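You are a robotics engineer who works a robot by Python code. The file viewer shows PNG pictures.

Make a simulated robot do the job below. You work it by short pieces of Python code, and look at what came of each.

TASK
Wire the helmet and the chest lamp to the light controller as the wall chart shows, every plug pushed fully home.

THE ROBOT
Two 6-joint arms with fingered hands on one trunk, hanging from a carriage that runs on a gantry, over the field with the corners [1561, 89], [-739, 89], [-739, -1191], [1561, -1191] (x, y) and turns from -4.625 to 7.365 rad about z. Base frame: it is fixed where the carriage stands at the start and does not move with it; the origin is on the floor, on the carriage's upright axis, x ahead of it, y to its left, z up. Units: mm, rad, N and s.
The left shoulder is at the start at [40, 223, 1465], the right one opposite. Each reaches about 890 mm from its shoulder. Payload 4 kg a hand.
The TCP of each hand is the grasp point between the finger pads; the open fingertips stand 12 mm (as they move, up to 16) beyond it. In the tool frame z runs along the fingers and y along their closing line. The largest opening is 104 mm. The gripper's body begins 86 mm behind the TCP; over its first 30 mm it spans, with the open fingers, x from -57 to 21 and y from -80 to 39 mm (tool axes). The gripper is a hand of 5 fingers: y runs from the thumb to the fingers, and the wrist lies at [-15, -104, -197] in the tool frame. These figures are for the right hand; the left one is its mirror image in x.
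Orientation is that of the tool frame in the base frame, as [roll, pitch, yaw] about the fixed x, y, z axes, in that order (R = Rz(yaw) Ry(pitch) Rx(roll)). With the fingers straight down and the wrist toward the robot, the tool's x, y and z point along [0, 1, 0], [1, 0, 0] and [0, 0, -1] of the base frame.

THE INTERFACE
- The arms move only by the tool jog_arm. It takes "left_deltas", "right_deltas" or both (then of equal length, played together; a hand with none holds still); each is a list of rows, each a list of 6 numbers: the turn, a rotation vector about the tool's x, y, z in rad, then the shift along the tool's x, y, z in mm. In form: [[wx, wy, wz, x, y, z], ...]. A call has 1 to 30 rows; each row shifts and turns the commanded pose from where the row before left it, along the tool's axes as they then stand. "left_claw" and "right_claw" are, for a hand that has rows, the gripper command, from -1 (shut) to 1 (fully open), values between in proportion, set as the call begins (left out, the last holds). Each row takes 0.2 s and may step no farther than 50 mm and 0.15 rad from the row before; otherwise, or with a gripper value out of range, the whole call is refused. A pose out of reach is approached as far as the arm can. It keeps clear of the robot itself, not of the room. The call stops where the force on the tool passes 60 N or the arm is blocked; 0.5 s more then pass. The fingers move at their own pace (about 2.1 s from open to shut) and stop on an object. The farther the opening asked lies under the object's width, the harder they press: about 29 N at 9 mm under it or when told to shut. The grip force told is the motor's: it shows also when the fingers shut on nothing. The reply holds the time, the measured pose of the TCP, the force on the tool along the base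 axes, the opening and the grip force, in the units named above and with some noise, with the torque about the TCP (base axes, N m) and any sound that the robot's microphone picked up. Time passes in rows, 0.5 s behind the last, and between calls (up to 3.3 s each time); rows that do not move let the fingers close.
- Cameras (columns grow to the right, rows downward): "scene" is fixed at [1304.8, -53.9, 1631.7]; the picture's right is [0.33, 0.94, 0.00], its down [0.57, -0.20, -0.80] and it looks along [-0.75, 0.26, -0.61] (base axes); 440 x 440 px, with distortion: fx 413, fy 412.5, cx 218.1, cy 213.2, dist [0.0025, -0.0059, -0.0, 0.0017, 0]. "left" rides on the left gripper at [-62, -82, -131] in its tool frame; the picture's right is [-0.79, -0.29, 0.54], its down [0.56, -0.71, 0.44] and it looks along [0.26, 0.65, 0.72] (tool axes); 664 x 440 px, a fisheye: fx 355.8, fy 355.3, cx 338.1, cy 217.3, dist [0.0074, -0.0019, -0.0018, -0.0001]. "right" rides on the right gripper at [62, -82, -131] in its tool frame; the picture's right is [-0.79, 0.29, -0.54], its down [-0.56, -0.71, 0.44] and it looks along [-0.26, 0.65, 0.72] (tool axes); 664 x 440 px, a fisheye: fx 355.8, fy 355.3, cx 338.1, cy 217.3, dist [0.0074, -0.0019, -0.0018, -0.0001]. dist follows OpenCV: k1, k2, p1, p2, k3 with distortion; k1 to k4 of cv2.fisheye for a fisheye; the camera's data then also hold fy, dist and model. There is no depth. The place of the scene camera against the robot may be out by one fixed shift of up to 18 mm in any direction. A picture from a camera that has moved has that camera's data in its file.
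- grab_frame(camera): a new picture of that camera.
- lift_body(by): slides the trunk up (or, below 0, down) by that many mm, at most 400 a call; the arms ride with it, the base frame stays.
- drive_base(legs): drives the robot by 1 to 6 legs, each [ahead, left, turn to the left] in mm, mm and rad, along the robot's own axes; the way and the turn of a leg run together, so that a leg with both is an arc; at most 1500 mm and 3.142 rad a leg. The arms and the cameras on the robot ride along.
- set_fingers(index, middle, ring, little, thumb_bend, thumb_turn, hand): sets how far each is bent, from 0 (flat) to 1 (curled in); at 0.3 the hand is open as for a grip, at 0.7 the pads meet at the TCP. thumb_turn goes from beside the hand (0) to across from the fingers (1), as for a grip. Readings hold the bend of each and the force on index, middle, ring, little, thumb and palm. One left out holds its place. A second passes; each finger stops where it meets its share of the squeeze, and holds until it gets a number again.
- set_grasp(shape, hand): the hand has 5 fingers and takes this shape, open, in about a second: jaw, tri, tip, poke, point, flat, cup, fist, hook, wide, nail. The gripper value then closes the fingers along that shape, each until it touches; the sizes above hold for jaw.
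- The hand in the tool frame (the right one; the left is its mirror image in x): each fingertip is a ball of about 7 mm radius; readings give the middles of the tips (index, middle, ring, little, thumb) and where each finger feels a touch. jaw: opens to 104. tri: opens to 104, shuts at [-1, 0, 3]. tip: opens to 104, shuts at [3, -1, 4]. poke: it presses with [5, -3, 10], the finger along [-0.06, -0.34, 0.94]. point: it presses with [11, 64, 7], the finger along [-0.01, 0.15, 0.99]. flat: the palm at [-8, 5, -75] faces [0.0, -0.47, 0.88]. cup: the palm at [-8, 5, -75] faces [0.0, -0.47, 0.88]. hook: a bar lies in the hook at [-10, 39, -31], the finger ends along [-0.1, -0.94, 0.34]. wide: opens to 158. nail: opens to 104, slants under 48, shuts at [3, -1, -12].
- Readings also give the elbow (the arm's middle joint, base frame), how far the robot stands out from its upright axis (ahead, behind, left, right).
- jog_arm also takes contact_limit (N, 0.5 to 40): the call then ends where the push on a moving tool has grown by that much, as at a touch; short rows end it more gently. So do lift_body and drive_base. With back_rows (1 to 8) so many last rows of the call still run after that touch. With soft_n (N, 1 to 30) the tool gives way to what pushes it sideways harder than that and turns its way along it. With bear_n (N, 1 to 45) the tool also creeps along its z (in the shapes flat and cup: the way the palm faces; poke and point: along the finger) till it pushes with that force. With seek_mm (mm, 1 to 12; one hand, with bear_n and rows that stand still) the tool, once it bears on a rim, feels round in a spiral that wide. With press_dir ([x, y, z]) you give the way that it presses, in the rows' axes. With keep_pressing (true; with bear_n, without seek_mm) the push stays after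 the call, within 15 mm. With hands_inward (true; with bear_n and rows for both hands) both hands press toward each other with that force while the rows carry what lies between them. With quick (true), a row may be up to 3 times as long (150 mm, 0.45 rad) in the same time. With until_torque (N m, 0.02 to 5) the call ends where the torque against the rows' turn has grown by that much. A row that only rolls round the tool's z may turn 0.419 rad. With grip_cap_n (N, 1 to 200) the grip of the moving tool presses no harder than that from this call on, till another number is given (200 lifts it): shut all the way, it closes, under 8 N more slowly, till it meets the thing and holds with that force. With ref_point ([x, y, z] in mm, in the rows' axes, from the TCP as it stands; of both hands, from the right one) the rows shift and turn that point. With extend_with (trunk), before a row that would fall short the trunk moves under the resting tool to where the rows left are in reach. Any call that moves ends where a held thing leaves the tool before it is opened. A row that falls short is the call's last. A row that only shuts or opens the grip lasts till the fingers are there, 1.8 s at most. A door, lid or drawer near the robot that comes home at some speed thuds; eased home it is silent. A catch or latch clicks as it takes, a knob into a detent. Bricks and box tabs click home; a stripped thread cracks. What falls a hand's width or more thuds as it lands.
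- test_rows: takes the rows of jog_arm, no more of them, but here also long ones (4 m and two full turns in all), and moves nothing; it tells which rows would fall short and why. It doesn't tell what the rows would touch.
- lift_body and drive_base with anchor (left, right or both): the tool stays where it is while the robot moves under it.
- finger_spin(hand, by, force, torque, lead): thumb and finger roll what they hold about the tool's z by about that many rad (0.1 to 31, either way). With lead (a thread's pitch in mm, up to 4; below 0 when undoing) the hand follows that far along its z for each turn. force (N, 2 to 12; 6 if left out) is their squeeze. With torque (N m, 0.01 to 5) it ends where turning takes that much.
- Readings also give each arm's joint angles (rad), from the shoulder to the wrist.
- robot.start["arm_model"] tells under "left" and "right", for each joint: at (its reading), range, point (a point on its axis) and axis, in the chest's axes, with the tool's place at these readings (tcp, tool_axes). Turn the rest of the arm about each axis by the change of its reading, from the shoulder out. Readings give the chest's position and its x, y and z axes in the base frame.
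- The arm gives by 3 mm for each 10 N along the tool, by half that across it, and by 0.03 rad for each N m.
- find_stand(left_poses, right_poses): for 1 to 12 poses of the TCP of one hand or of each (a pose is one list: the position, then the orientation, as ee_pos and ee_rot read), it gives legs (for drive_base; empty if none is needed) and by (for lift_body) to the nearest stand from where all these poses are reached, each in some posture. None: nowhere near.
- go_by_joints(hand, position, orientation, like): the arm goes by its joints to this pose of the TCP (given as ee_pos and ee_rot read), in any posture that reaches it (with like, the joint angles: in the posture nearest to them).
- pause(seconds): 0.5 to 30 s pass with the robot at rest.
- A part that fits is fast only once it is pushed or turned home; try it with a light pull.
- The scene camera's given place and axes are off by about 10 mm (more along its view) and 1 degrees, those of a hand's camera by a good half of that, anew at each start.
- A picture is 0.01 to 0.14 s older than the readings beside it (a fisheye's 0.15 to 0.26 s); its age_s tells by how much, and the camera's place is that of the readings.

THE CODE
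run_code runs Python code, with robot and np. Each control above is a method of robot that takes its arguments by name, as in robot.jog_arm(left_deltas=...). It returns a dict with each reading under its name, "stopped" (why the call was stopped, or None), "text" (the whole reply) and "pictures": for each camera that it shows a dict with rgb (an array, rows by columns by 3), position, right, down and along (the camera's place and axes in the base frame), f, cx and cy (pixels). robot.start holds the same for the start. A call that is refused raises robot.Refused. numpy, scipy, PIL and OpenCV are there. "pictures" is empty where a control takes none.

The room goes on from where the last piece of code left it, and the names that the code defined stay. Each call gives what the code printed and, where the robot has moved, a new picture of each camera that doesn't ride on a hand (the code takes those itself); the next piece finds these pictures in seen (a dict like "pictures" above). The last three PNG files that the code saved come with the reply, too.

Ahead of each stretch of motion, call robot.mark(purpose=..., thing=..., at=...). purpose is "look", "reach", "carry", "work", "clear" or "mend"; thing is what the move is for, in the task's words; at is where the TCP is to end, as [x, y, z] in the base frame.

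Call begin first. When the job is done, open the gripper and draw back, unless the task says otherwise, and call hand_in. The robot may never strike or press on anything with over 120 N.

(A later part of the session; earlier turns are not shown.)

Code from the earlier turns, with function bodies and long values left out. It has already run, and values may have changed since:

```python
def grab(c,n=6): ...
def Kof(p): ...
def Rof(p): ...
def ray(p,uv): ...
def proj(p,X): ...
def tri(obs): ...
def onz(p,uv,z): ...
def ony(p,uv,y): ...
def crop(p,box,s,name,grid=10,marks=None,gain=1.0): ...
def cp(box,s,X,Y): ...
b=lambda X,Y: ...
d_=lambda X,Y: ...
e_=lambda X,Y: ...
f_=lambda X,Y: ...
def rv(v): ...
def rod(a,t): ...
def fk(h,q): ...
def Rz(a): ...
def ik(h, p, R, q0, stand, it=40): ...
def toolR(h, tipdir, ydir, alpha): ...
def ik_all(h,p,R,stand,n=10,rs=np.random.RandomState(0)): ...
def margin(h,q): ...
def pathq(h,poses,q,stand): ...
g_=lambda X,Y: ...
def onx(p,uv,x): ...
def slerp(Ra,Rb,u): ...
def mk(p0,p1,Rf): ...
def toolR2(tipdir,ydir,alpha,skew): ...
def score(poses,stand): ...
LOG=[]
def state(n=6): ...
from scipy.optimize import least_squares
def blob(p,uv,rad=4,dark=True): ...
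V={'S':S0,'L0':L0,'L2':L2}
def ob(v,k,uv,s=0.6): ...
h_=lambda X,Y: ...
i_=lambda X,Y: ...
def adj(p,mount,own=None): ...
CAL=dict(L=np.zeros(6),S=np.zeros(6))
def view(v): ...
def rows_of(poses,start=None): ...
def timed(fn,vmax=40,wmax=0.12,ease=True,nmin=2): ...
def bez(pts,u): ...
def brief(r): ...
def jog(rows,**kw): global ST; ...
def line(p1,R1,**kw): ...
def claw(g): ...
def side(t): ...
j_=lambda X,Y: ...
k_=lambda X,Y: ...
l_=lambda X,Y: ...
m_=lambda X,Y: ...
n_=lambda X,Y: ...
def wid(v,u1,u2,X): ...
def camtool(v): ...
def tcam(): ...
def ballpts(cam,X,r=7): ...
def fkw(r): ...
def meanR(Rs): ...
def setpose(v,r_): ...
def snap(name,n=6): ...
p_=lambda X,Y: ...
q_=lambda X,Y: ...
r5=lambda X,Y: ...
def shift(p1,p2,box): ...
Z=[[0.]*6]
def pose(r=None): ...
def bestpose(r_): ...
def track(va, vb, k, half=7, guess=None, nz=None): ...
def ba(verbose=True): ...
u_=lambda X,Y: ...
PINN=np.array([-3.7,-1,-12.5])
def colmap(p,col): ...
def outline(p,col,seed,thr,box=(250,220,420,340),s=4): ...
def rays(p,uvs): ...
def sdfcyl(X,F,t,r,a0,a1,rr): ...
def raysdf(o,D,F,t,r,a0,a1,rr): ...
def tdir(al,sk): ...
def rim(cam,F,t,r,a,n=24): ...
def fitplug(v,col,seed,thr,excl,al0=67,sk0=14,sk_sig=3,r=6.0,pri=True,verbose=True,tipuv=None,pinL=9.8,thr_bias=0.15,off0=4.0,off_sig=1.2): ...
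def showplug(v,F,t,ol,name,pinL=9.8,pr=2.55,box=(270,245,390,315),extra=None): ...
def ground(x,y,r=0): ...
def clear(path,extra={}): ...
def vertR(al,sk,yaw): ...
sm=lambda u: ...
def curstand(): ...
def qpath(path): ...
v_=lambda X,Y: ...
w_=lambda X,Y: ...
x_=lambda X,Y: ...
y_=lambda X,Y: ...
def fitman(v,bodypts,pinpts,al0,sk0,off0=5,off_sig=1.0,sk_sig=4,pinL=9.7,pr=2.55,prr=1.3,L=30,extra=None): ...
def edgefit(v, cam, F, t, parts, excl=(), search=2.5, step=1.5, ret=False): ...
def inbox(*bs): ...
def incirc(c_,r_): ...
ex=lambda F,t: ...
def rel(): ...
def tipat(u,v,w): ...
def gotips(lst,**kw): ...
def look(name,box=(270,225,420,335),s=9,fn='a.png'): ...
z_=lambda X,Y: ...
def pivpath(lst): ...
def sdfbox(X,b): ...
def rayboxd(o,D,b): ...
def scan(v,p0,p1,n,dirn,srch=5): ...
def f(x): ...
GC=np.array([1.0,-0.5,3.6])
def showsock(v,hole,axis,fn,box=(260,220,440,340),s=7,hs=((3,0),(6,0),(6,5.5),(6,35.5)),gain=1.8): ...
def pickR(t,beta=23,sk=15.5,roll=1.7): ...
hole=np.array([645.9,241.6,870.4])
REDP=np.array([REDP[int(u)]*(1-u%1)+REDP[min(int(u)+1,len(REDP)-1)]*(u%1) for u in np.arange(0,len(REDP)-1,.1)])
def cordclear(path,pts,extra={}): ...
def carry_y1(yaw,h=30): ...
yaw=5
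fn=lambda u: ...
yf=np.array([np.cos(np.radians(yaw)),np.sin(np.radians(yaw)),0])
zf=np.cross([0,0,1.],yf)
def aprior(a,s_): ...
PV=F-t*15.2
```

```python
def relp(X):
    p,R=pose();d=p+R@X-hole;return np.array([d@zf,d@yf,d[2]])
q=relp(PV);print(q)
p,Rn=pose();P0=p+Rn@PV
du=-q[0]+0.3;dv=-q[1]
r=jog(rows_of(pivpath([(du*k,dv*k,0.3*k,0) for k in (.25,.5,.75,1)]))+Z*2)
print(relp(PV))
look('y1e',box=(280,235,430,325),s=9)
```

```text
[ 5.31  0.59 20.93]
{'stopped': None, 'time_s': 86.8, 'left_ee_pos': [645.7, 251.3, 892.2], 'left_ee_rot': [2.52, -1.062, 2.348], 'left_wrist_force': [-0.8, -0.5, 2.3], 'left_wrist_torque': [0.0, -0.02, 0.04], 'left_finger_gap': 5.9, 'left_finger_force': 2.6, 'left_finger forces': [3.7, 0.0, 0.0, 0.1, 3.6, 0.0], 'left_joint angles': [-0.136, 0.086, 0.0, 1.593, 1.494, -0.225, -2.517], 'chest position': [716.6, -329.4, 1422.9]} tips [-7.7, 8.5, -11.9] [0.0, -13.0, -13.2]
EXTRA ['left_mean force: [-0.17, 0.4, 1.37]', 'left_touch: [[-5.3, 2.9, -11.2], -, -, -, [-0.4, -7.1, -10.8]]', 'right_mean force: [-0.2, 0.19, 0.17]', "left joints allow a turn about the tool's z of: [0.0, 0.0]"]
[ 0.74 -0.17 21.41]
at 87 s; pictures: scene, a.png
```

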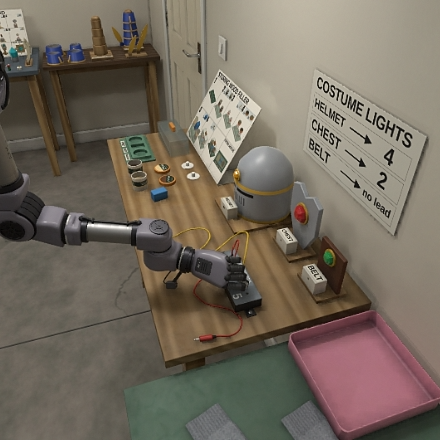

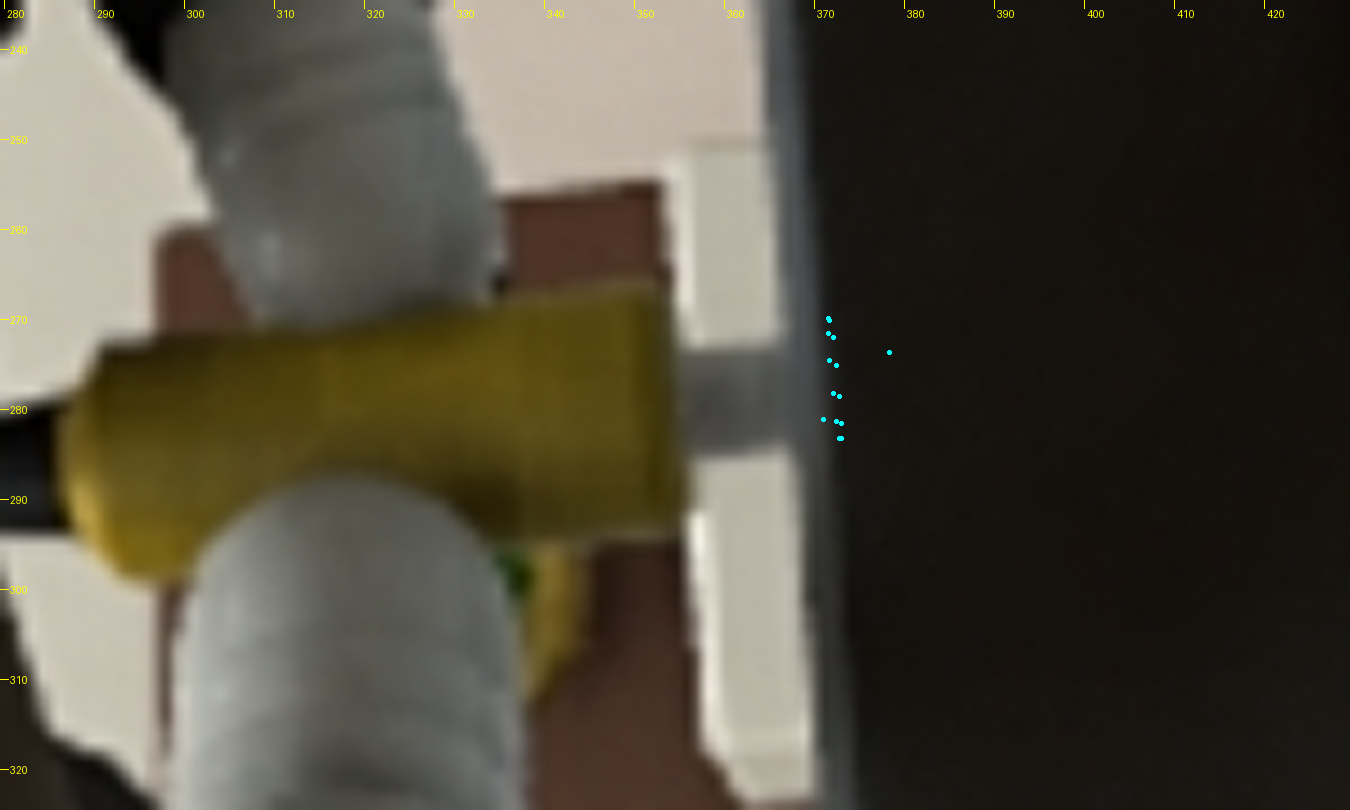

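```python
p,Rn=pose();P0=p+Rn@PV
r=jog(rows_of(pivpath([(-0.2,0,-0.8,0),(-0.3,0,-1.6,0)]))+Z*2,contact_limit=5)
print(relp(PV))
snap('y1f')
showsock('y1f',hole,(0,0,1),'a.png',box=(280,235,400,325),s=11,hs=((3,0),(6,6.3),(6,34.3)))
```

```text
{'stopped': None, 'time_s': 88.1, 'left_ee_pos': [646.0, 249.7, 889.5], 'left_ee_rot': [2.517, -1.059, 2.349], 'left_wrist_force': [0.1, -0.8, 4.1], 'left_wrist_torque': [-0.05, -0.03, 0.0], 'left_finger_gap': 4.8, 'left_finger_force': 6.2, 'left_finger forces': [6.6, 0.0, 0.0, 0.1, 5.8, 0.0], 'left_joint angles': [-0.134, 0.091, 0.0, 1.587, 1.527, -0.223, -2.546], 'chest position': [716.7, -329.3, 1422.9]} tips [-7.3, 7.4, -11.4] [0.7, -13.0, -13.0]
EXTRA ['left_mean force: [0.37, -0.02, 3.51]', 'left_touch: [[-5.3, 3.2, -11.6], -, -, -, [-1.3, -6.2, -12.5]]', 'right_mean force: [-0.16, -0.04, -0.12]', "left joints allow a turn about the tool's z of: [0.0, 0.0]"]
[ 0.28 -0.22 19.7 ]
at 88 s; pictures: scene, a.png
```

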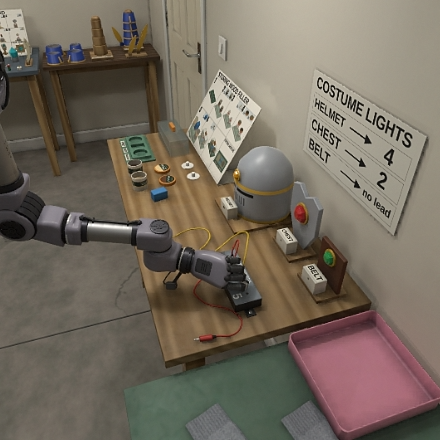

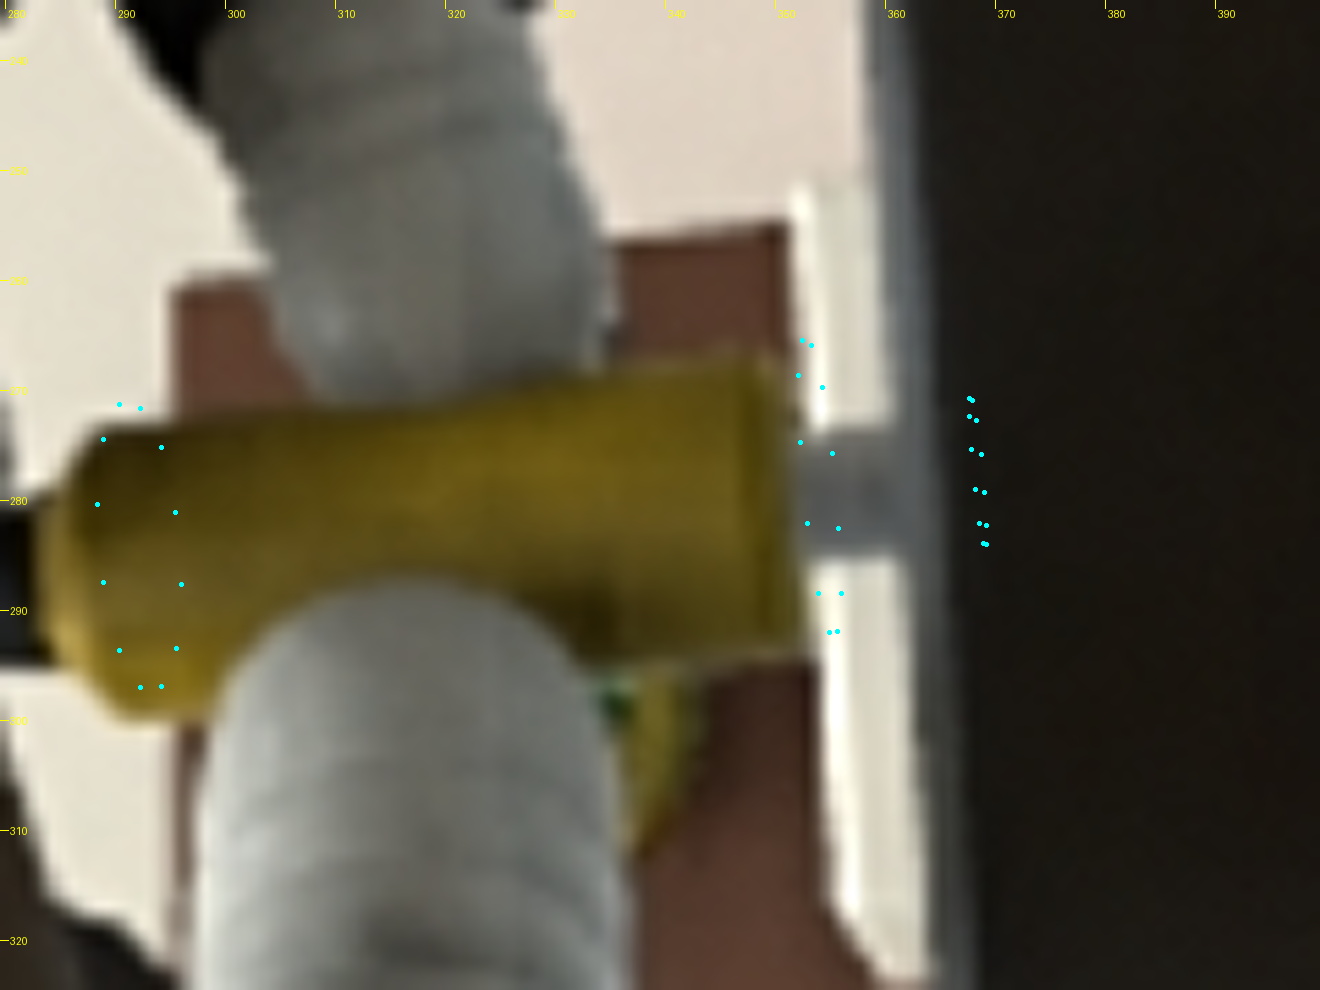

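```python
S2=adj(grab('scene',6),CAL['S'])
for uv in [(247,260),(250,245),(250,234),(244,230.5),(235,235),(220,246)]:
    print(uv,[ony(S2,uv,y).round(0) for y in (215,245,265)])
Rt=vertR(48,0,yaw);pt=hole+np.array([0,0,24])-Rt@GC
pre=pt-Rt[:,2]*46
p0,R0=pose()
fn=lambda u:(bez([p0,p0-R0[:,2]*22+np.array([1,0,2]),pre],u),slerp(R0,Rt,sm(np.clip((u-.15)/.85,0,1))))
pathb=timed(fn,vmax=14,wmax=0.09)
print(len(pathb));qpath(pathb);print(clear(pathb))
AX=np.array([hole+[0,0,z] for z in np.arange(6,60,2.)])
print('vs plug axis',cordclear(pathb,AX,{'idxT':((-8,19,-12),7+4),'thT':((-1,-20,-13),7+4),'midT':((10,-5,-46),7+4),'midD':((12,15,-30),8+4)}))
print('open thumb vs red',cordclear([(pre,Rt)],REDP,{f't{y}':((0,y,2),8) for y in (-20,-30,-40,-50,-60)}))
print(pre,pt)
# the r1 regrip in the log
for r_ in LOG[-22:-10]: print(r_['time_s'],r_['left_ee_pos'],r_['left_finger_gap'],r_['left_shape'],r_['left_fingertips'][0],r_['left_fingertips'][1],r_['left_fingertips'][4],r_['left_wrist_force'])
```

```text
(247, 260) [array([ 731.,  215., 1034.]), array([663., 245., 964.]), array([619., 265., 918.])]
(250, 245) [array([ 741.,  215., 1084.]), array([ 675.,  245., 1021.]), array([631., 265., 978.])]
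(250, 234) [array([ 738.,  215., 1110.]), array([ 671.,  245., 1050.]), array([ 627.,  265., 1010.])]
(244, 230.5) [array([ 707.,  215., 1095.]), array([ 637.,  245., 1033.]), array([590., 265., 992.])]
(235, 235) [array([ 658.,  215., 1044.]), array([582., 245., 976.]), array([532., 265., 931.])]
(220, 246) [array([556., 215., 926.]), array([468., 245., 844.]), array([410., 265., 790.])]
8
margin 0.36 sv 0.08 n 8 [-0.18 -0.04  1.91  0.44 -0.83 -1.65] max dq [0.03 0.05 0.06 0.32 0.12 0.27]
{'cam': (np.float64(5.8), 0), 'thumbIP': (np.float64(9.7), 0), 'thumbB': (np.float64(47.9), 0), 'idxPIP': (np.float64(28.6), 0), 'idxDIP': (np.float64(20.8), 0), 'ring': (np.float64(62.2), 0), 'little': (np.float64(79.9), 0), 'littleM': (np.float64(124.6), 0), 'wrist': (np.float64(56.0), 0), 'cuff': (np.float64(62.0), 0)}
vs plug axis {'cam': (np.float64(159.6), 0), 'thumbIP': (np.float64(27.1), 0), 'thumbB': (np.float64(73.0), 0), 'idxPIP': (np.float64(35.9), 0), 'idxDIP': (np.float64(19.4), 0), 'ring': (np.float64(9.6), 0), 'little': (np.float64(24.1), 0), 'littleM': (np.float64(55.2), 0), 'wrist': (np.float64(152.1), 0), 'cuff': (np.float64(96.8), 0), 'idxT': (np.float64(9.8), 0), 'thT': (np.float64(7.7), 0), 'midT': (np.float64(22.5), 0), 'midD': (np.float64(6.5), 0)}
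open thumb vs red {'cam': (np.float64(154.3), 0), 'thumbIP': (np.float64(36.9), 0), 'thumbB': (np.float64(91.2), 0), 'idxPIP': (np.float64(80.3), 0), 'idxDIP': (np.float64(60.9), 0), 'ring': (np.float64(69.6), 0), 'little': (np.float64(79.5), 0), 'littleM': (np.float64(107.6), 0), 'wrist': (np.float64(167.2), 0), 'cuff': (np.float64(118.9), 0), 't-20': (np.float64(16.2), 0), 't-30': (np.float64(12.9), 0), 't-40': (np.float64(13.7), 0), 't-50': (np.float64(18.3), 0), 't-60': (np.float64(25.2), 0)}
[649.67 204.26 926.85] [646.69 238.31 896.07]
45.5 [579.5, 248.8, 882.6] 4.7 nail [-6.8, 7.0, -11.7] [9.4, -3.1, -58.7] [0.3, -13.3, -13.2] [0.1, 0.0, 2.4]
47.3 [580.6, 249.3, 880.8] 2.4 nail [-5.5, 6.7, -11.0] [9.8, -1.8, -58.9] [2.1, -12.1, -13.5] [0.4, -0.4, 3.5]
48.8 [580.8, 249.2, 877.1] 0.0 nail [-6.2, 7.4, -9.5] [9.8, -1.8, -58.9] [5.4, -10.5, -13.1] [2.5, 0.9, 6.1]
50.2 [580.9, 249.1, 878.5] 0.0 nail [-6.2, 7.4, -9.5] [9.8, -1.8, -58.9] [2.8, -11.5, -13.0] [1.7, 0.5, 4.6]
53.5 [574.2, 239.3, 897.5] 35.6 nail [-7.9, 23.9, -11.9] [9.5, -2.9, -48.1] [-1.3, -24.9, -13.2] [0.2, 0.1, -0.2]
54.8 [572.9, 218.8, 915.4] 35.6 nail [-7.9, 23.9, -11.9] [9.5, -2.9, -48.1] [-1.3, -24.9, -13.2] [1.1, -0.2, -1.4]
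60.8 [575.2, 239.6, 897.4] 21.1 tri [-7.4, 18.6, 4.2] [10.5, 17.6, 4.4] [0.0, -19.2, 3.1] [0.0, 0.6, -0.7]
62.1 [575.3, 239.3, 896.1] 4.0 tri [-6.3, 8.3, 2.9] [10.6, 9.4, 4.4] [0.1, -10.1, 3.6] [-0.7, -1.6, -0.4]
63.6 [576.4, 239.0, 894.2] 2.4 tri [-6.3, 8.3, 2.9] [10.6, 9.4, 4.4] [1.1, -9.5, 3.7] [-1.0, -3.8, 13.4]
65.3 [575.5, 236.1, 889.2] 2.4 tri [-6.2, 7.3, 3.3] [10.6, 9.4, 4.4] [1.9, -10.4, 3.0] [-2.0, -5.4, 19.9]
68.5 [506.7, 77.0, 923.7] 39.6 tri [-8.1, 26.7, 4.6] [9.7, 26.7, 4.5] [0.3, -28.0, 3.1] [-0.3, 0.5, -0.3]
72.1 [498.1, 59.3, 839.3] 23.7 nail [-8.0, 18.6, -12.0] [10.3, -4.6, -46.4] [-0.9, -19.9, -13.3] [-0.9, -0.5, -0.3]
at 88 s; pictures: none, as the robot has not moved
```

```python
robot.mark(purpose='reach',thing='yellow lead controller plug (firmer grip to push it home)',at=pt.round(0).tolist())
r=jog(Z*3+rows_of(pathb)+Z*2,left_claw=claw(30),grip_cap_n=200)
snap('y1g')
showsock('y1g',hole,(0,0,1),'a.png',box=(260,230,440,370),s=7,hs=((3,0),(6,6.3),(6,34.3)))
```

```text
{'stopped': None, 'time_s': 91.5, 'left_ee_pos': [650.1, 203.2, 925.6], 'left_ee_rot': [3.139, -0.846, 1.661], 'left_wrist_force': [-0.7, 0.4, -0.5], 'left_wrist_torque': [-0.01, -0.03, -0.01], 'left_finger_gap': 30.7, 'left_finger_force': 0.1, 'left_finger forces': [0.2, 0.1, 0.0, 0.0, 0.0, 0.1], 'left_joint angles': [-0.18, -0.044, 0.0, 1.904, 0.443, -0.813, -1.658], 'chest position': [716.7, -329.4, 1422.9]} tips [-7.7, 20.8, -11.9] [0.2, -23.6, -12.2]
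EXTRA ['left_mean force: [0.1, -0.44, 0.12]', 'right_mean force: [-0.02, 0.37, -0.1]', "left joints allow a turn about the tool's z of: [1.047, -0.873]"]
at 92 s; pictures: scene, a.png
```

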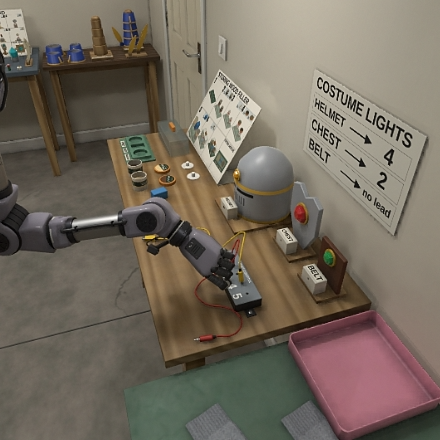

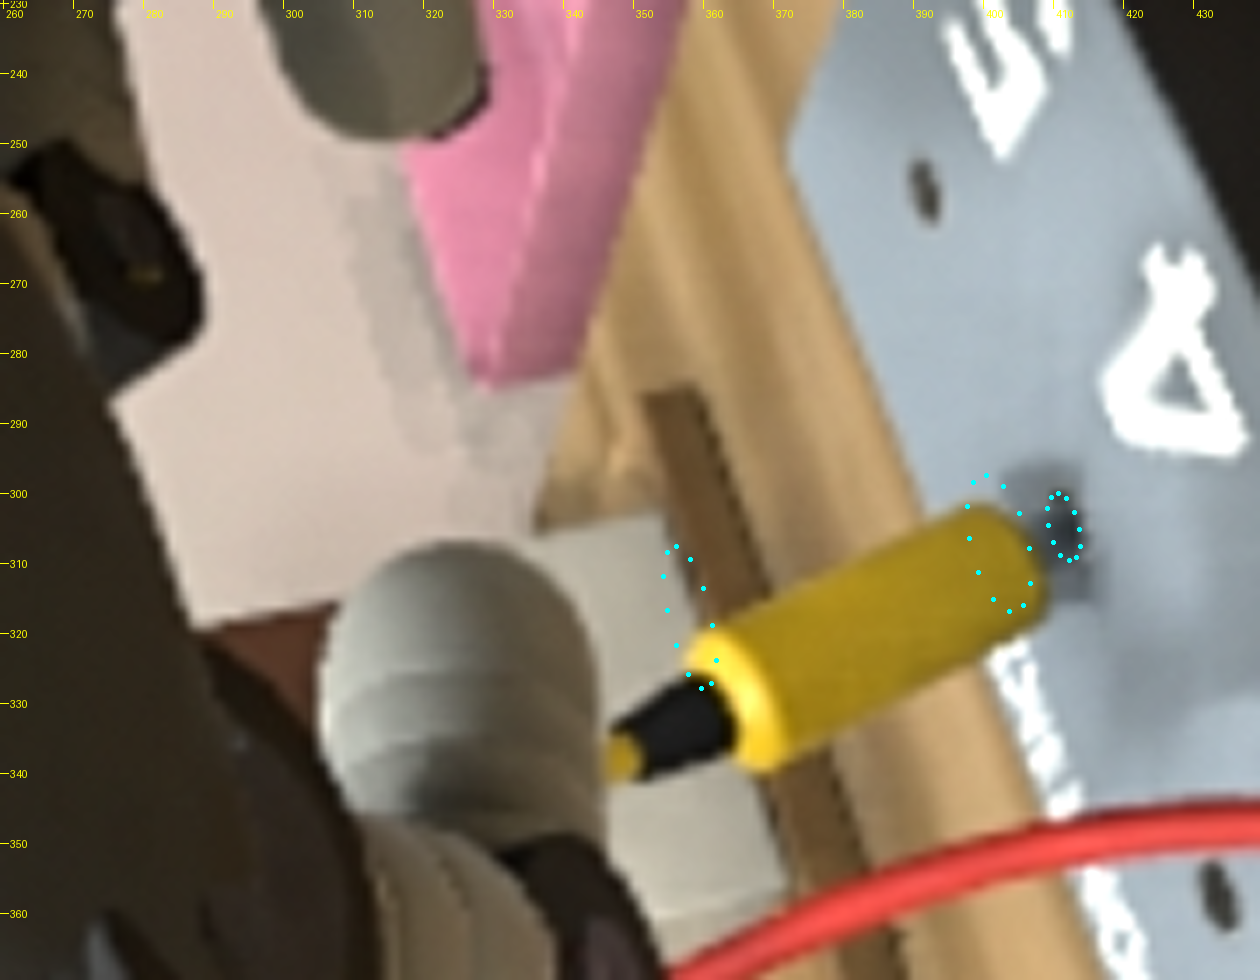

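```python
S3=adj(grab('scene',8),CAL['S'])
crop(S3,(220,250,265,295),20,'b.png',gain=1.3,grid=5,marks=proj(S3,[hole,hole+[0,0,6.3],hole+[0,0,36.3]]))
vv=view('y1g');o_=(260,230)
bpw=[cp(o_,7,*q) for q in [(740,617),(830,572),(940,515),(985,503),(1025,530),(1049,590),(1030,628),(950,675),(860,725),(770,771),(686,660),(705,632)]]
Dw=rays(vv,bpw)
def fitw(x,Dw=Dw,o=vv['position']):
    t=np.array([x[3],x[4],-1.]);t/=np.linalg.norm(t);F=x[:3]
    c=F+t*((hole[2]-1.5-F[2])/t[2])
    return np.r_[raysdf(o,Dw,F,t,6,-30,0,1.1)/.3,(c[:2]-hole[:2])/.7]
s=least_squares(fitw,np.r_[hole+[0,0,6.5],.2,0]);x=s.x;tw=np.array([x[3],x[4],-1.]);tw/=np.linalg.norm(tw);Fw=x[:3]
print(Fw-hole,tw,s.fun.round(1),np.sqrt(np.diag(np.linalg.inv(s.jac.T@s.jac))))
print('top',Fw-30*tw-hole,proj(S3,[Fw,Fw-30*tw,Fw-38*tw]))
```

```text
[-2.58 -1.95  7.76] [ 0.27  0.2  -0.94] [-0.3 -0.1  0.3 -0.  -0.2  0.3 -0.3  0.1  0.2 -0.2  0.1  0.2  0.2 -0. ] [0.48 1.12 0.83 0.02 0.06]
top [-10.77  -7.83  36.01] [[240.57 280.38]
 [237.53 270.62]
 [236.7  267.97]]
at 92 s; pictures: b.png
```

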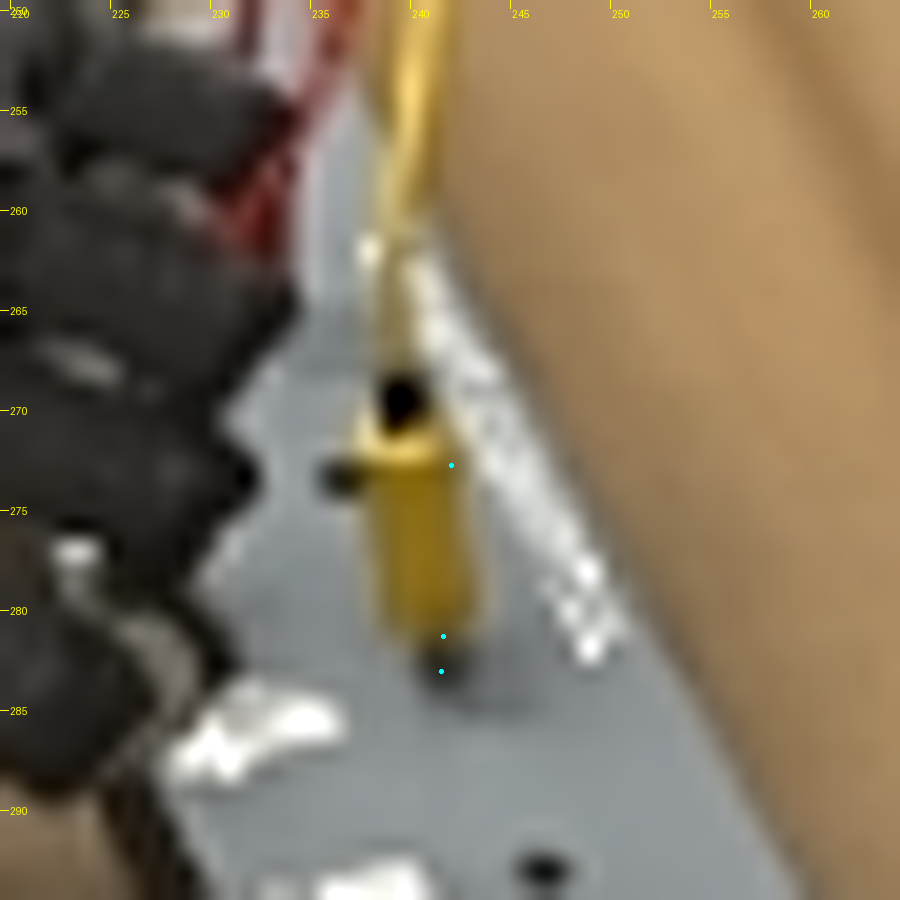

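```python
def fitw2(x):
    t=np.array([x[3],x[4],-1.]);t/=np.linalg.norm(t);F=x[:3]
    return np.r_[fitw(x),(proj(S3,F-30*t)[0]-[239.35,270.9])/.3,(proj(S3,F-15*t)[0,0]-240.2)/.3,(proj(S3,F-34*t)[0,0]-239.3)/.3]
s=least_squares(fitw2,np.r_[hole+[0,0,6.5],.2,0]);x=s.x;tw=np.array([x[3],x[4],-1.]);tw/=np.linalg.norm(tw);Fw=x[:3]
print(Fw-hole,tw,s.fun.round(1),np.sqrt(np.diag(np.linalg.inv(s.jac.T@s.jac))))
print('top',Fw-30*tw-hole,'mid',Fw-17*tw-hole)
```

```text
[-1.95 -0.51  6.46] [ 0.25  0.1  -0.96] [ 0.1  0.2  0.5 -0.5 -0.5 -0.2 -0.3  0.3  0.6  0.1 -0.8  0.6  0.2  0.4  0.1 -0.5  0.3 -0.5] [0.22 0.46 0.25 0.01 0.02]
top [-9.5  -3.39 35.35] mid [-6.23 -2.14 22.83]
at 92 s; pictures: none, as the robot has not moved
```

```python
r_=robot.set_grasp(shape='tri',hand='left');ST=r_;brief(r_)
p0,R0=pose()
pt2=pt+np.array([-5,-1.2,-0.7])
pathc=timed(lambda u:(bez([p0,p0*.6+pt2*.4+np.array([1,0,0]),pt2],u),slerp(R0,Rt,u)),vmax=11,wmax=0.09)
r=jog(Z*6+rows_of(pathc)+Z*2,left_claw=claw(26))
snap('y1h');print(relp(GC))
cam=view('y1h')
crop(V['y1h'],(250,225,410,345),8,'a.png',gain=1.7,marks=np.r_[rim(cam,Fw,tw,6,0,12),rim(cam,Fw,tw,6,-29,12),rim(cam,hole,np.array([1e-4,0,1]),3,0,8)])
```

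```text
{'stopped': None, 'time_s': 92.4, 'left_ee_pos': [650.0, 203.3, 925.5], 'left_ee_rot': [3.139, -0.846, 1.661], 'left_wrist_force': [0.5, 0.7, -0.1], 'left_wrist_torque': [-0.01, -0.05, -0.02], 'left_finger_gap': 94.6, 'left_finger_force': 0.0, 'left_finger forces': [0.0, 0.1, 0.1, 0.0, 0.0, 0.1], 'left_joint angles': [-0.18, -0.044, 0.0, 1.904, 0.443, -0.812, -1.658], 'chest position': [716.7, -329.5, 1422.9]} tips [-11.0, 55.8, 3.7] [0.2, -58.0, 2.2]
{'stopped': None, 'time_s': 97.3, 'left_ee_pos': [642.9, 237.3, 895.5], 'left_ee_rot': [-3.137, -0.839, 1.657], 'left_wrist_force': [-0.4, 0.3, -0.1], 'left_wrist_torque': [0.01, -0.04, 0.02], 'left_finger_gap': 27.2, 'left_finger_force': 0.1, 'left_finger forces': [0.0, 0.0, 0.1, 0.0, 0.1, 0.1], 'left_joint angles': [-0.086, 0.019, 0.0, 1.73, 0.524, -0.742, -1.684], 'chest position': [716.6, -329.4, 1422.9]} tips [-6.4, 20.1, 3.9] [0.3, -20.8, 2.4]
EXTRA ['left_mean force: [-0.04, 0.18, 0.01]', 'right_mean force: [-0.46, -0.26, -0.14]', "left joints allow a turn about the tool's z of: [1.396, -0.873]"]
[-0.58 -4.23 23.9 ]
at 97 s; pictures: scene, a.png
```

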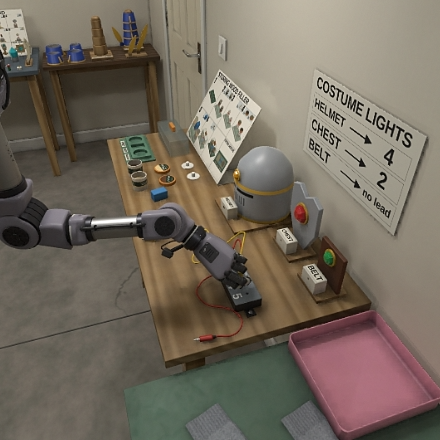

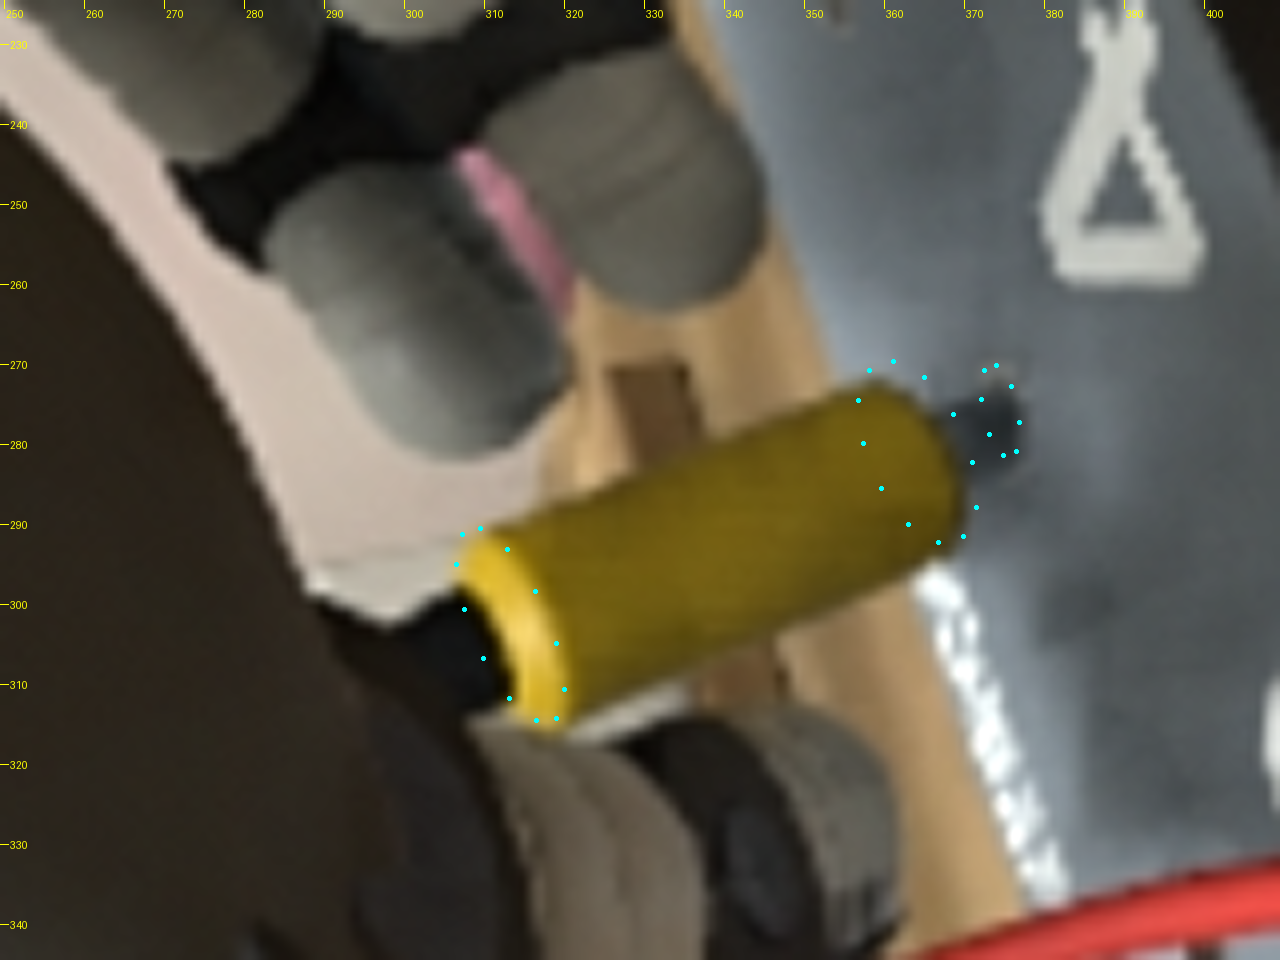

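```python
p0,R0=pose();q=relp(GC)
d=-q[0]*zf-q[1]*yf+np.array([0,0,-0.3])
robot.mark(purpose='work',thing='yellow lead controller plug: push home in socket 4',at=(p0+d+np.array([0,0,-6.5])).round(0).tolist())
r=jog(rows_of([(p0+d*.6,R0),(p0+d,R0)])+Z*4,left_claw=-1,grip_cap_n=7)
snap('y1i');print(relp(GC))
showsock('y1i',hole,(0,0,1),'a.png',box=(250,225,410,345),s=8,hs=((3,0),(6,6.3),(6,35.3)))
```

```text
{'stopped': None, 'time_s': 99.0, 'left_ee_pos': [646.2, 237.7, 896.1], 'left_ee_rot': [-3.135, -0.837, 1.655], 'left_wrist_force': [0.1, -1.2, 0.6], 'left_wrist_torque': [0.0, -0.01, 0.04], 'left_finger_gap': 3.2, 'left_finger_force': 6.7, 'left_finger forces': [4.0, 3.8, 0.0, 0.0, 8.0, 0.0], 'left_joint angles': [-0.079, 0.009, 0.0, 1.723, 0.515, -0.742, -1.688], 'chest position': [716.6, -329.5, 1422.9]} tips [-5.1, 9.6, 3.2] [-0.2, -13.2, 3.4]
EXTRA ['left_mean force: [0.05, -0.21, 0.17]', 'left_touch: [[-5.5, 5.4, 5.7], [6.2, 2.6, 1.5], -, -, [1.0, -6.2, 2.9]]', 'right_mean force: [0.0, 0.04, 0.1]', "left joints allow a turn about the tool's z of: [1.396, -0.873]"]
[ 0.   -0.67 24.21]
at 99 s; pictures: scene, a.png
```

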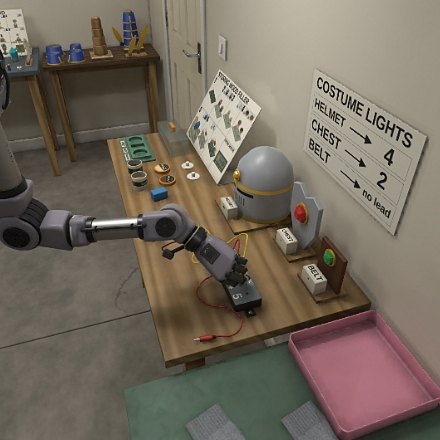

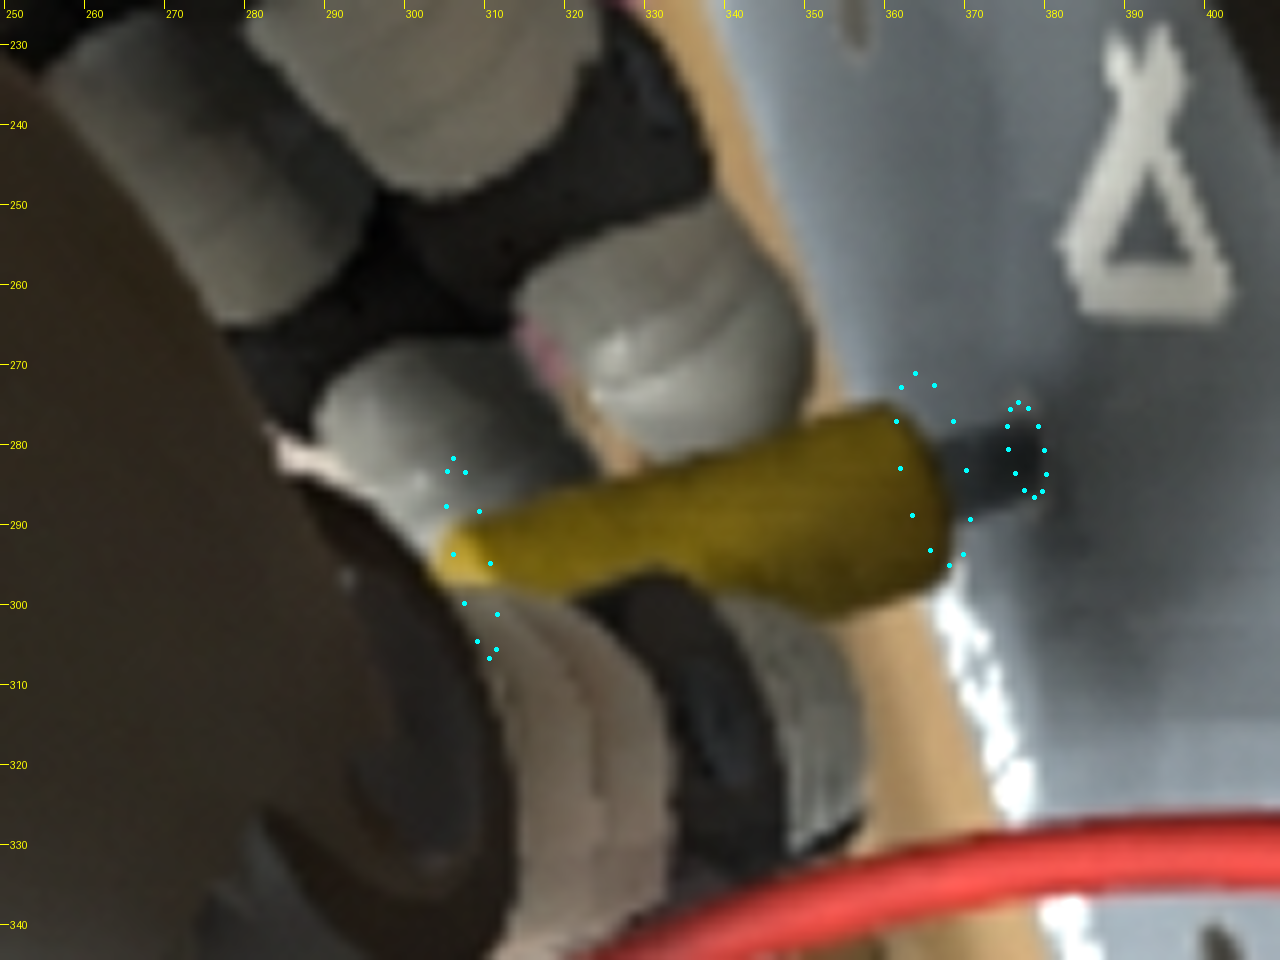

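```python
p0,R0=pose()
d=yf*1.7+np.array([0,0,-0.6])
r=jog(rows_of([(p0+d*.5,R0),(p0+d,R0)])+Z*2,left_claw=-1,grip_cap_n=200)
snap('y1j');print(relp(GC))
showsock('y1j',hole,(0,0,1),'a.png',box=(250,225,410,345),s=8,hs=((3,0),(6,6.3),(6,35.3)))
```

```text
{'stopped': None, 'time_s': 99.9, 'left_ee_pos': [648.5, 237.1, 895.8], 'left_ee_rot': [-3.13, -0.834, 1.647], 'left_wrist_force': [-0.5, -2.7, 0.5], 'left_wrist_torque': [-0.05, 0.06, 0.03], 'left_finger_gap': 0.9, 'left_finger_force': 29.0, 'left_finger forces': [13.4, 15.3, 0.0, 0.1, 30.0, 0.0], 'left_joint angles': [-0.077, 0.003, 0.0, 1.721, 0.51, -0.75, -1.691], 'chest position': [716.5, -329.7, 1422.9]} tips [-6.1, 8.5, 4.0] [1.3, -11.0, 3.1]
EXTRA ['left_mean force: [-1.76, -2.03, 0.9]', 'left_touch: [[-3.7, 5.2, 5.9], [7.7, 2.9, 1.5], -, -, [1.1, -6.9, 3.1]]', 'right_mean force: [-0.1, -0.23, -0.14]', "left joints allow a turn about the tool's z of: [1.396, -0.873]"]
[-1.23  1.41 23.42]
at 100 s; pictures: scene, a.png
```

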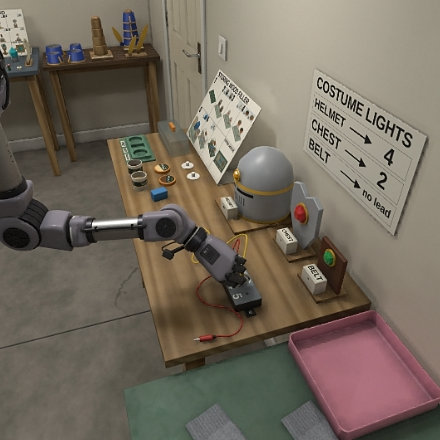

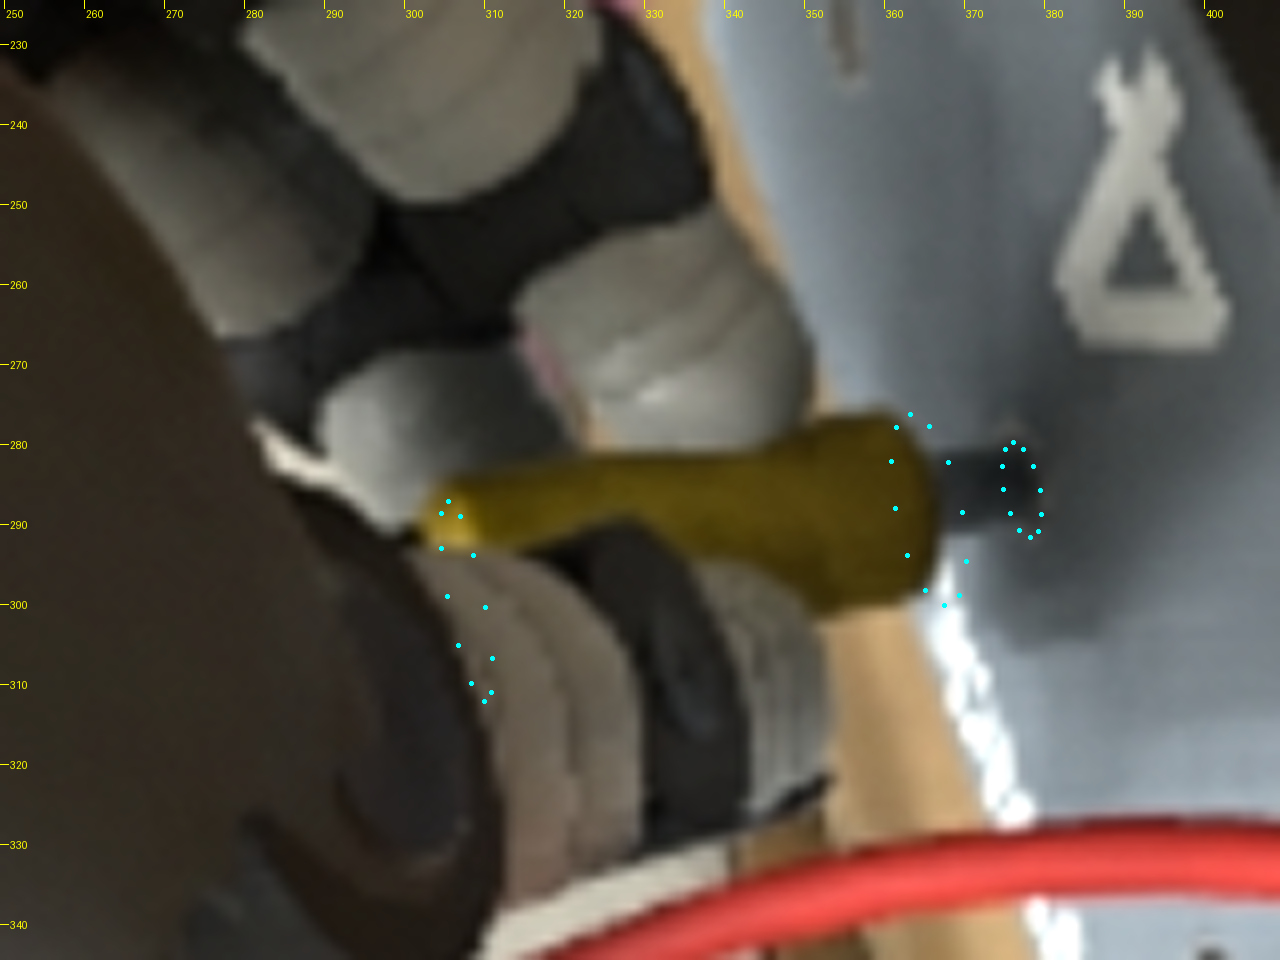

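```python
p0,R0=pose()
d=-yf*0.8-zf*0.8
dn=(R0.T@np.array([0,0,-1.])).tolist()
r=jog(rows_of([(p0+d*k,R0) for k in (.25,.5,.75,1)])+Z*3,bear_n=20,press_dir=dn)
print([l for l in r['text'].split('\n') if 'hear' in l or 'sound' in l])
snap('y1k');print(relp(GC))
showsock('y1k',hole,(0,0,1),'a.png',box=(250,225,410,345),s=8,hs=((3,0),(6,0),(6,29)))
```

```text
{'stopped': None, 'time_s': 101.7, 'left_ee_pos': [649.0, 239.7, 886.9], 'left_ee_rot': [3.14, -0.846, 1.657], 'left_wrist_force': [-0.8, -6.2, 20.3], 'left_wrist_torque': [-0.06, 0.0, 0.02], 'left_finger_gap': 1.0, 'left_finger_force': 29.3, 'left_finger forces': [18.1, 17.6, 0.1, 0.0, 34.3, 0.1], 'left_joint angles': [-0.077, 0.003, 0.0, 1.686, 0.536, -0.707, -1.723], 'chest position': [716.5, -329.2, 1423.0]} tips [-5.8, 7.3, 3.1] [2.1, -11.3, 1.9]
EXTRA ['left_mean force: [-0.61, -5.27, 16.61]', 'left_touch: [[-5.3, 3.9, 4.9], [8.1, 2.9, 1.8], -, -, [2.2, -6.7, 3.5]]', 'right_mean force: [0.28, 0.08, -0.16]', "left joints allow a turn about the tool's z of: [1.396, -0.873]", 'heard: snap']
['heard: snap']
[ 0.6   2.2  14.21]
at 102 s; pictures: scene, a.png
```

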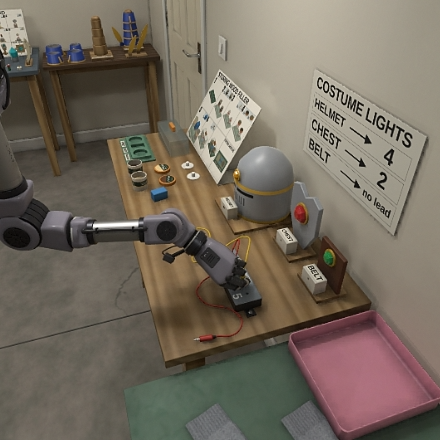

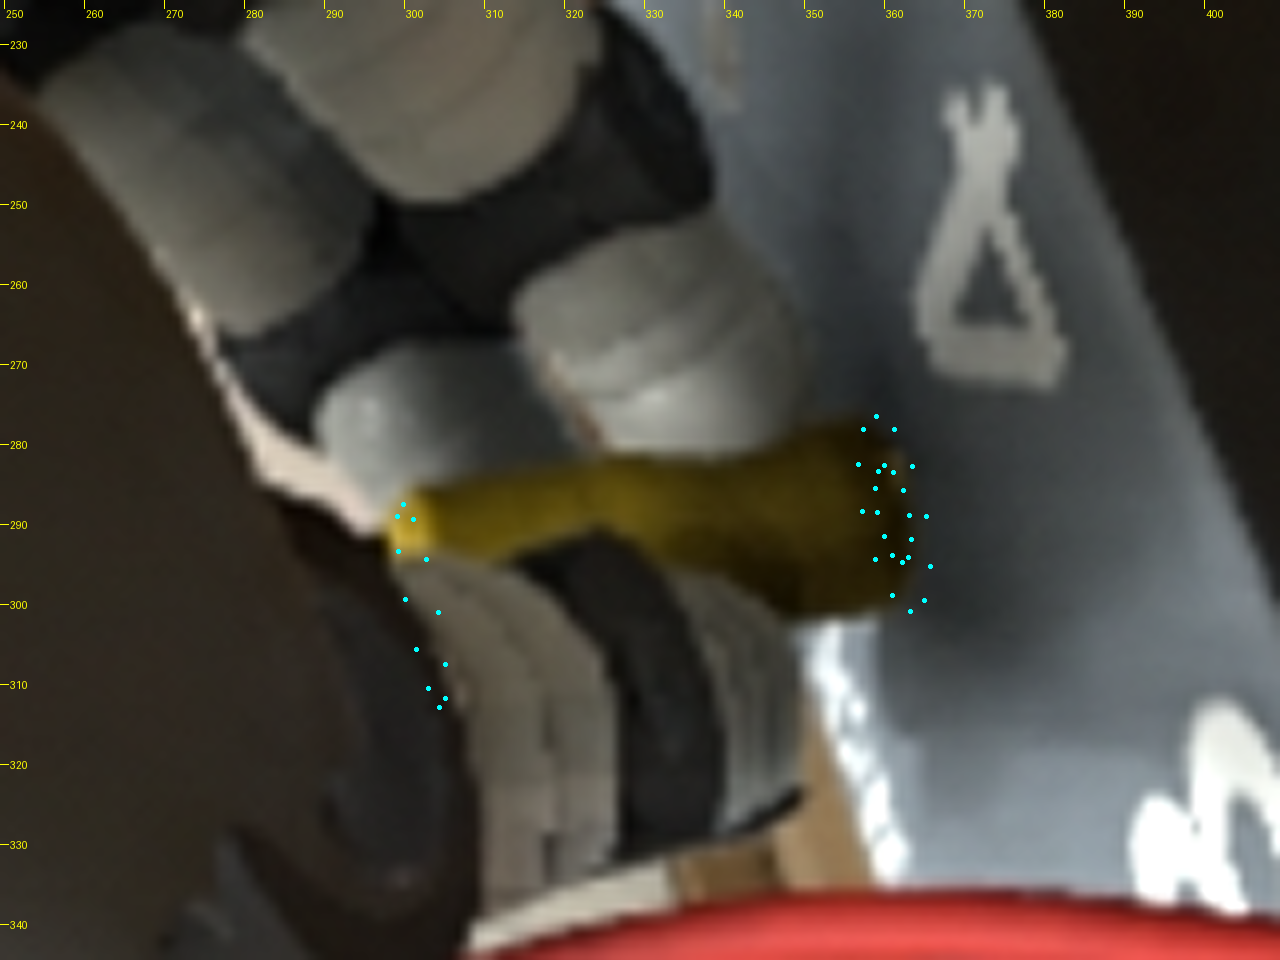

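```python
r2tip=np.array([750.4,85.2,846.3]);r2boot=np.array([758.2,132.2,846.3])
tr=(r2tip-r2boot)/np.linalg.norm(r2tip-r2boot);print(tr)
want=r2tip-tr*(14+16)+np.array([0,0,1.7])
Rg=pickR(tr);pg=want-Rg@PINN
hov=pg+np.array([0,3,62])
p0,R0=pose()
a=p0-R0[:,2]*9
pts=[a,a-R0[:,2]*70,hov+np.array([-50,30,35]),hov]
fn=lambda u:(bez(pts,u),slerp(R0,Rg,sm(np.clip((u-.12)/.88,0,1))))
path=[(p0+np.array([0,0,1.5]),R0),(p0+np.array([0,0,2.5]),R0),(p0+np.array([0,0,2.5])-R0[:,2]*2,R0),(a,R0)]+timed(fn,vmax=26,wmax=0.12)
print(len(path),hov);qpath(path+[(pg,Rg)]);print(clear(path))
AX=np.array([hole+[0,0,z] for z in np.arange(0,80,2.)])
print('vs plug axis',cordclear(path[4:],AX,{'idxT':((-8,25,4),7+4),'thT':((0,-26,3),7+4),'midT':((10,25,4),7+4)}))
print(clear([(pg,Rg)]))
```

```text
[-0.16 -0.99  0.  ]
18 [755.45 116.4  897.  ]
margin 0.25 sv 0.34 n 19 [ 0.33 -0.12  1.17  0.56 -1.57 -1.02] max dq [0.05 0.04 0.24 0.06 0.18 0.11]
{'cam': (np.float64(75.2), 0), 'thumbIP': (np.float64(21.4), 0), 'thumbB': (np.float64(78.6), 0), 'idxPIP': (np.float64(22.5), 0), 'idxDIP': (np.float64(13.0), 0), 'ring': (np.float64(56.7), 0), 'little': (np.float64(70.3), 17), 'littleM': (np.float64(99.2), 0), 'wrist': (np.float64(131.4), 0), 'cuff': (np.float64(109.6), 0)}
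vs plug axis {'cam': (np.float64(161.1), 13), 'thumbIP': (np.float64(37.6), 0), 'thumbB': (np.float64(80.5), 0), 'idxPIP': (np.float64(52.6), 0), 'idxDIP': (np.float64(34.6), 0), 'ring': (np.float64(21.1), 0), 'little': (np.float64(24.1), 0), 'littleM': (np.float64(54.2), 0), 'wrist': (np.float64(79.4), 13), 'cuff': (np.float64(67.0), 12), 'idxT': (np.float64(21.7), 0), 'thT': (np.float64(14.8), 0), 'midT': (np.float64(16.3), 0)}
{'cam': (np.float64(143.1), 0), 'thumbIP': (np.float64(10.7), 0), 'thumbB': (np.float64(63.4), 0), 'idxPIP': (np.float64(16.2), 0), 'idxDIP': (np.float64(0.8), 0), 'ring': (np.float64(3.8), 0), 'little': (np.float64(8.3), 0), 'littleM': (np.float64(38.7), 0), 'wrist': (np.float64(90.4), 0), 'cuff': (np.float64(50.6), 0)}
at 102 s; pictures: none, as the robot has not moved
```

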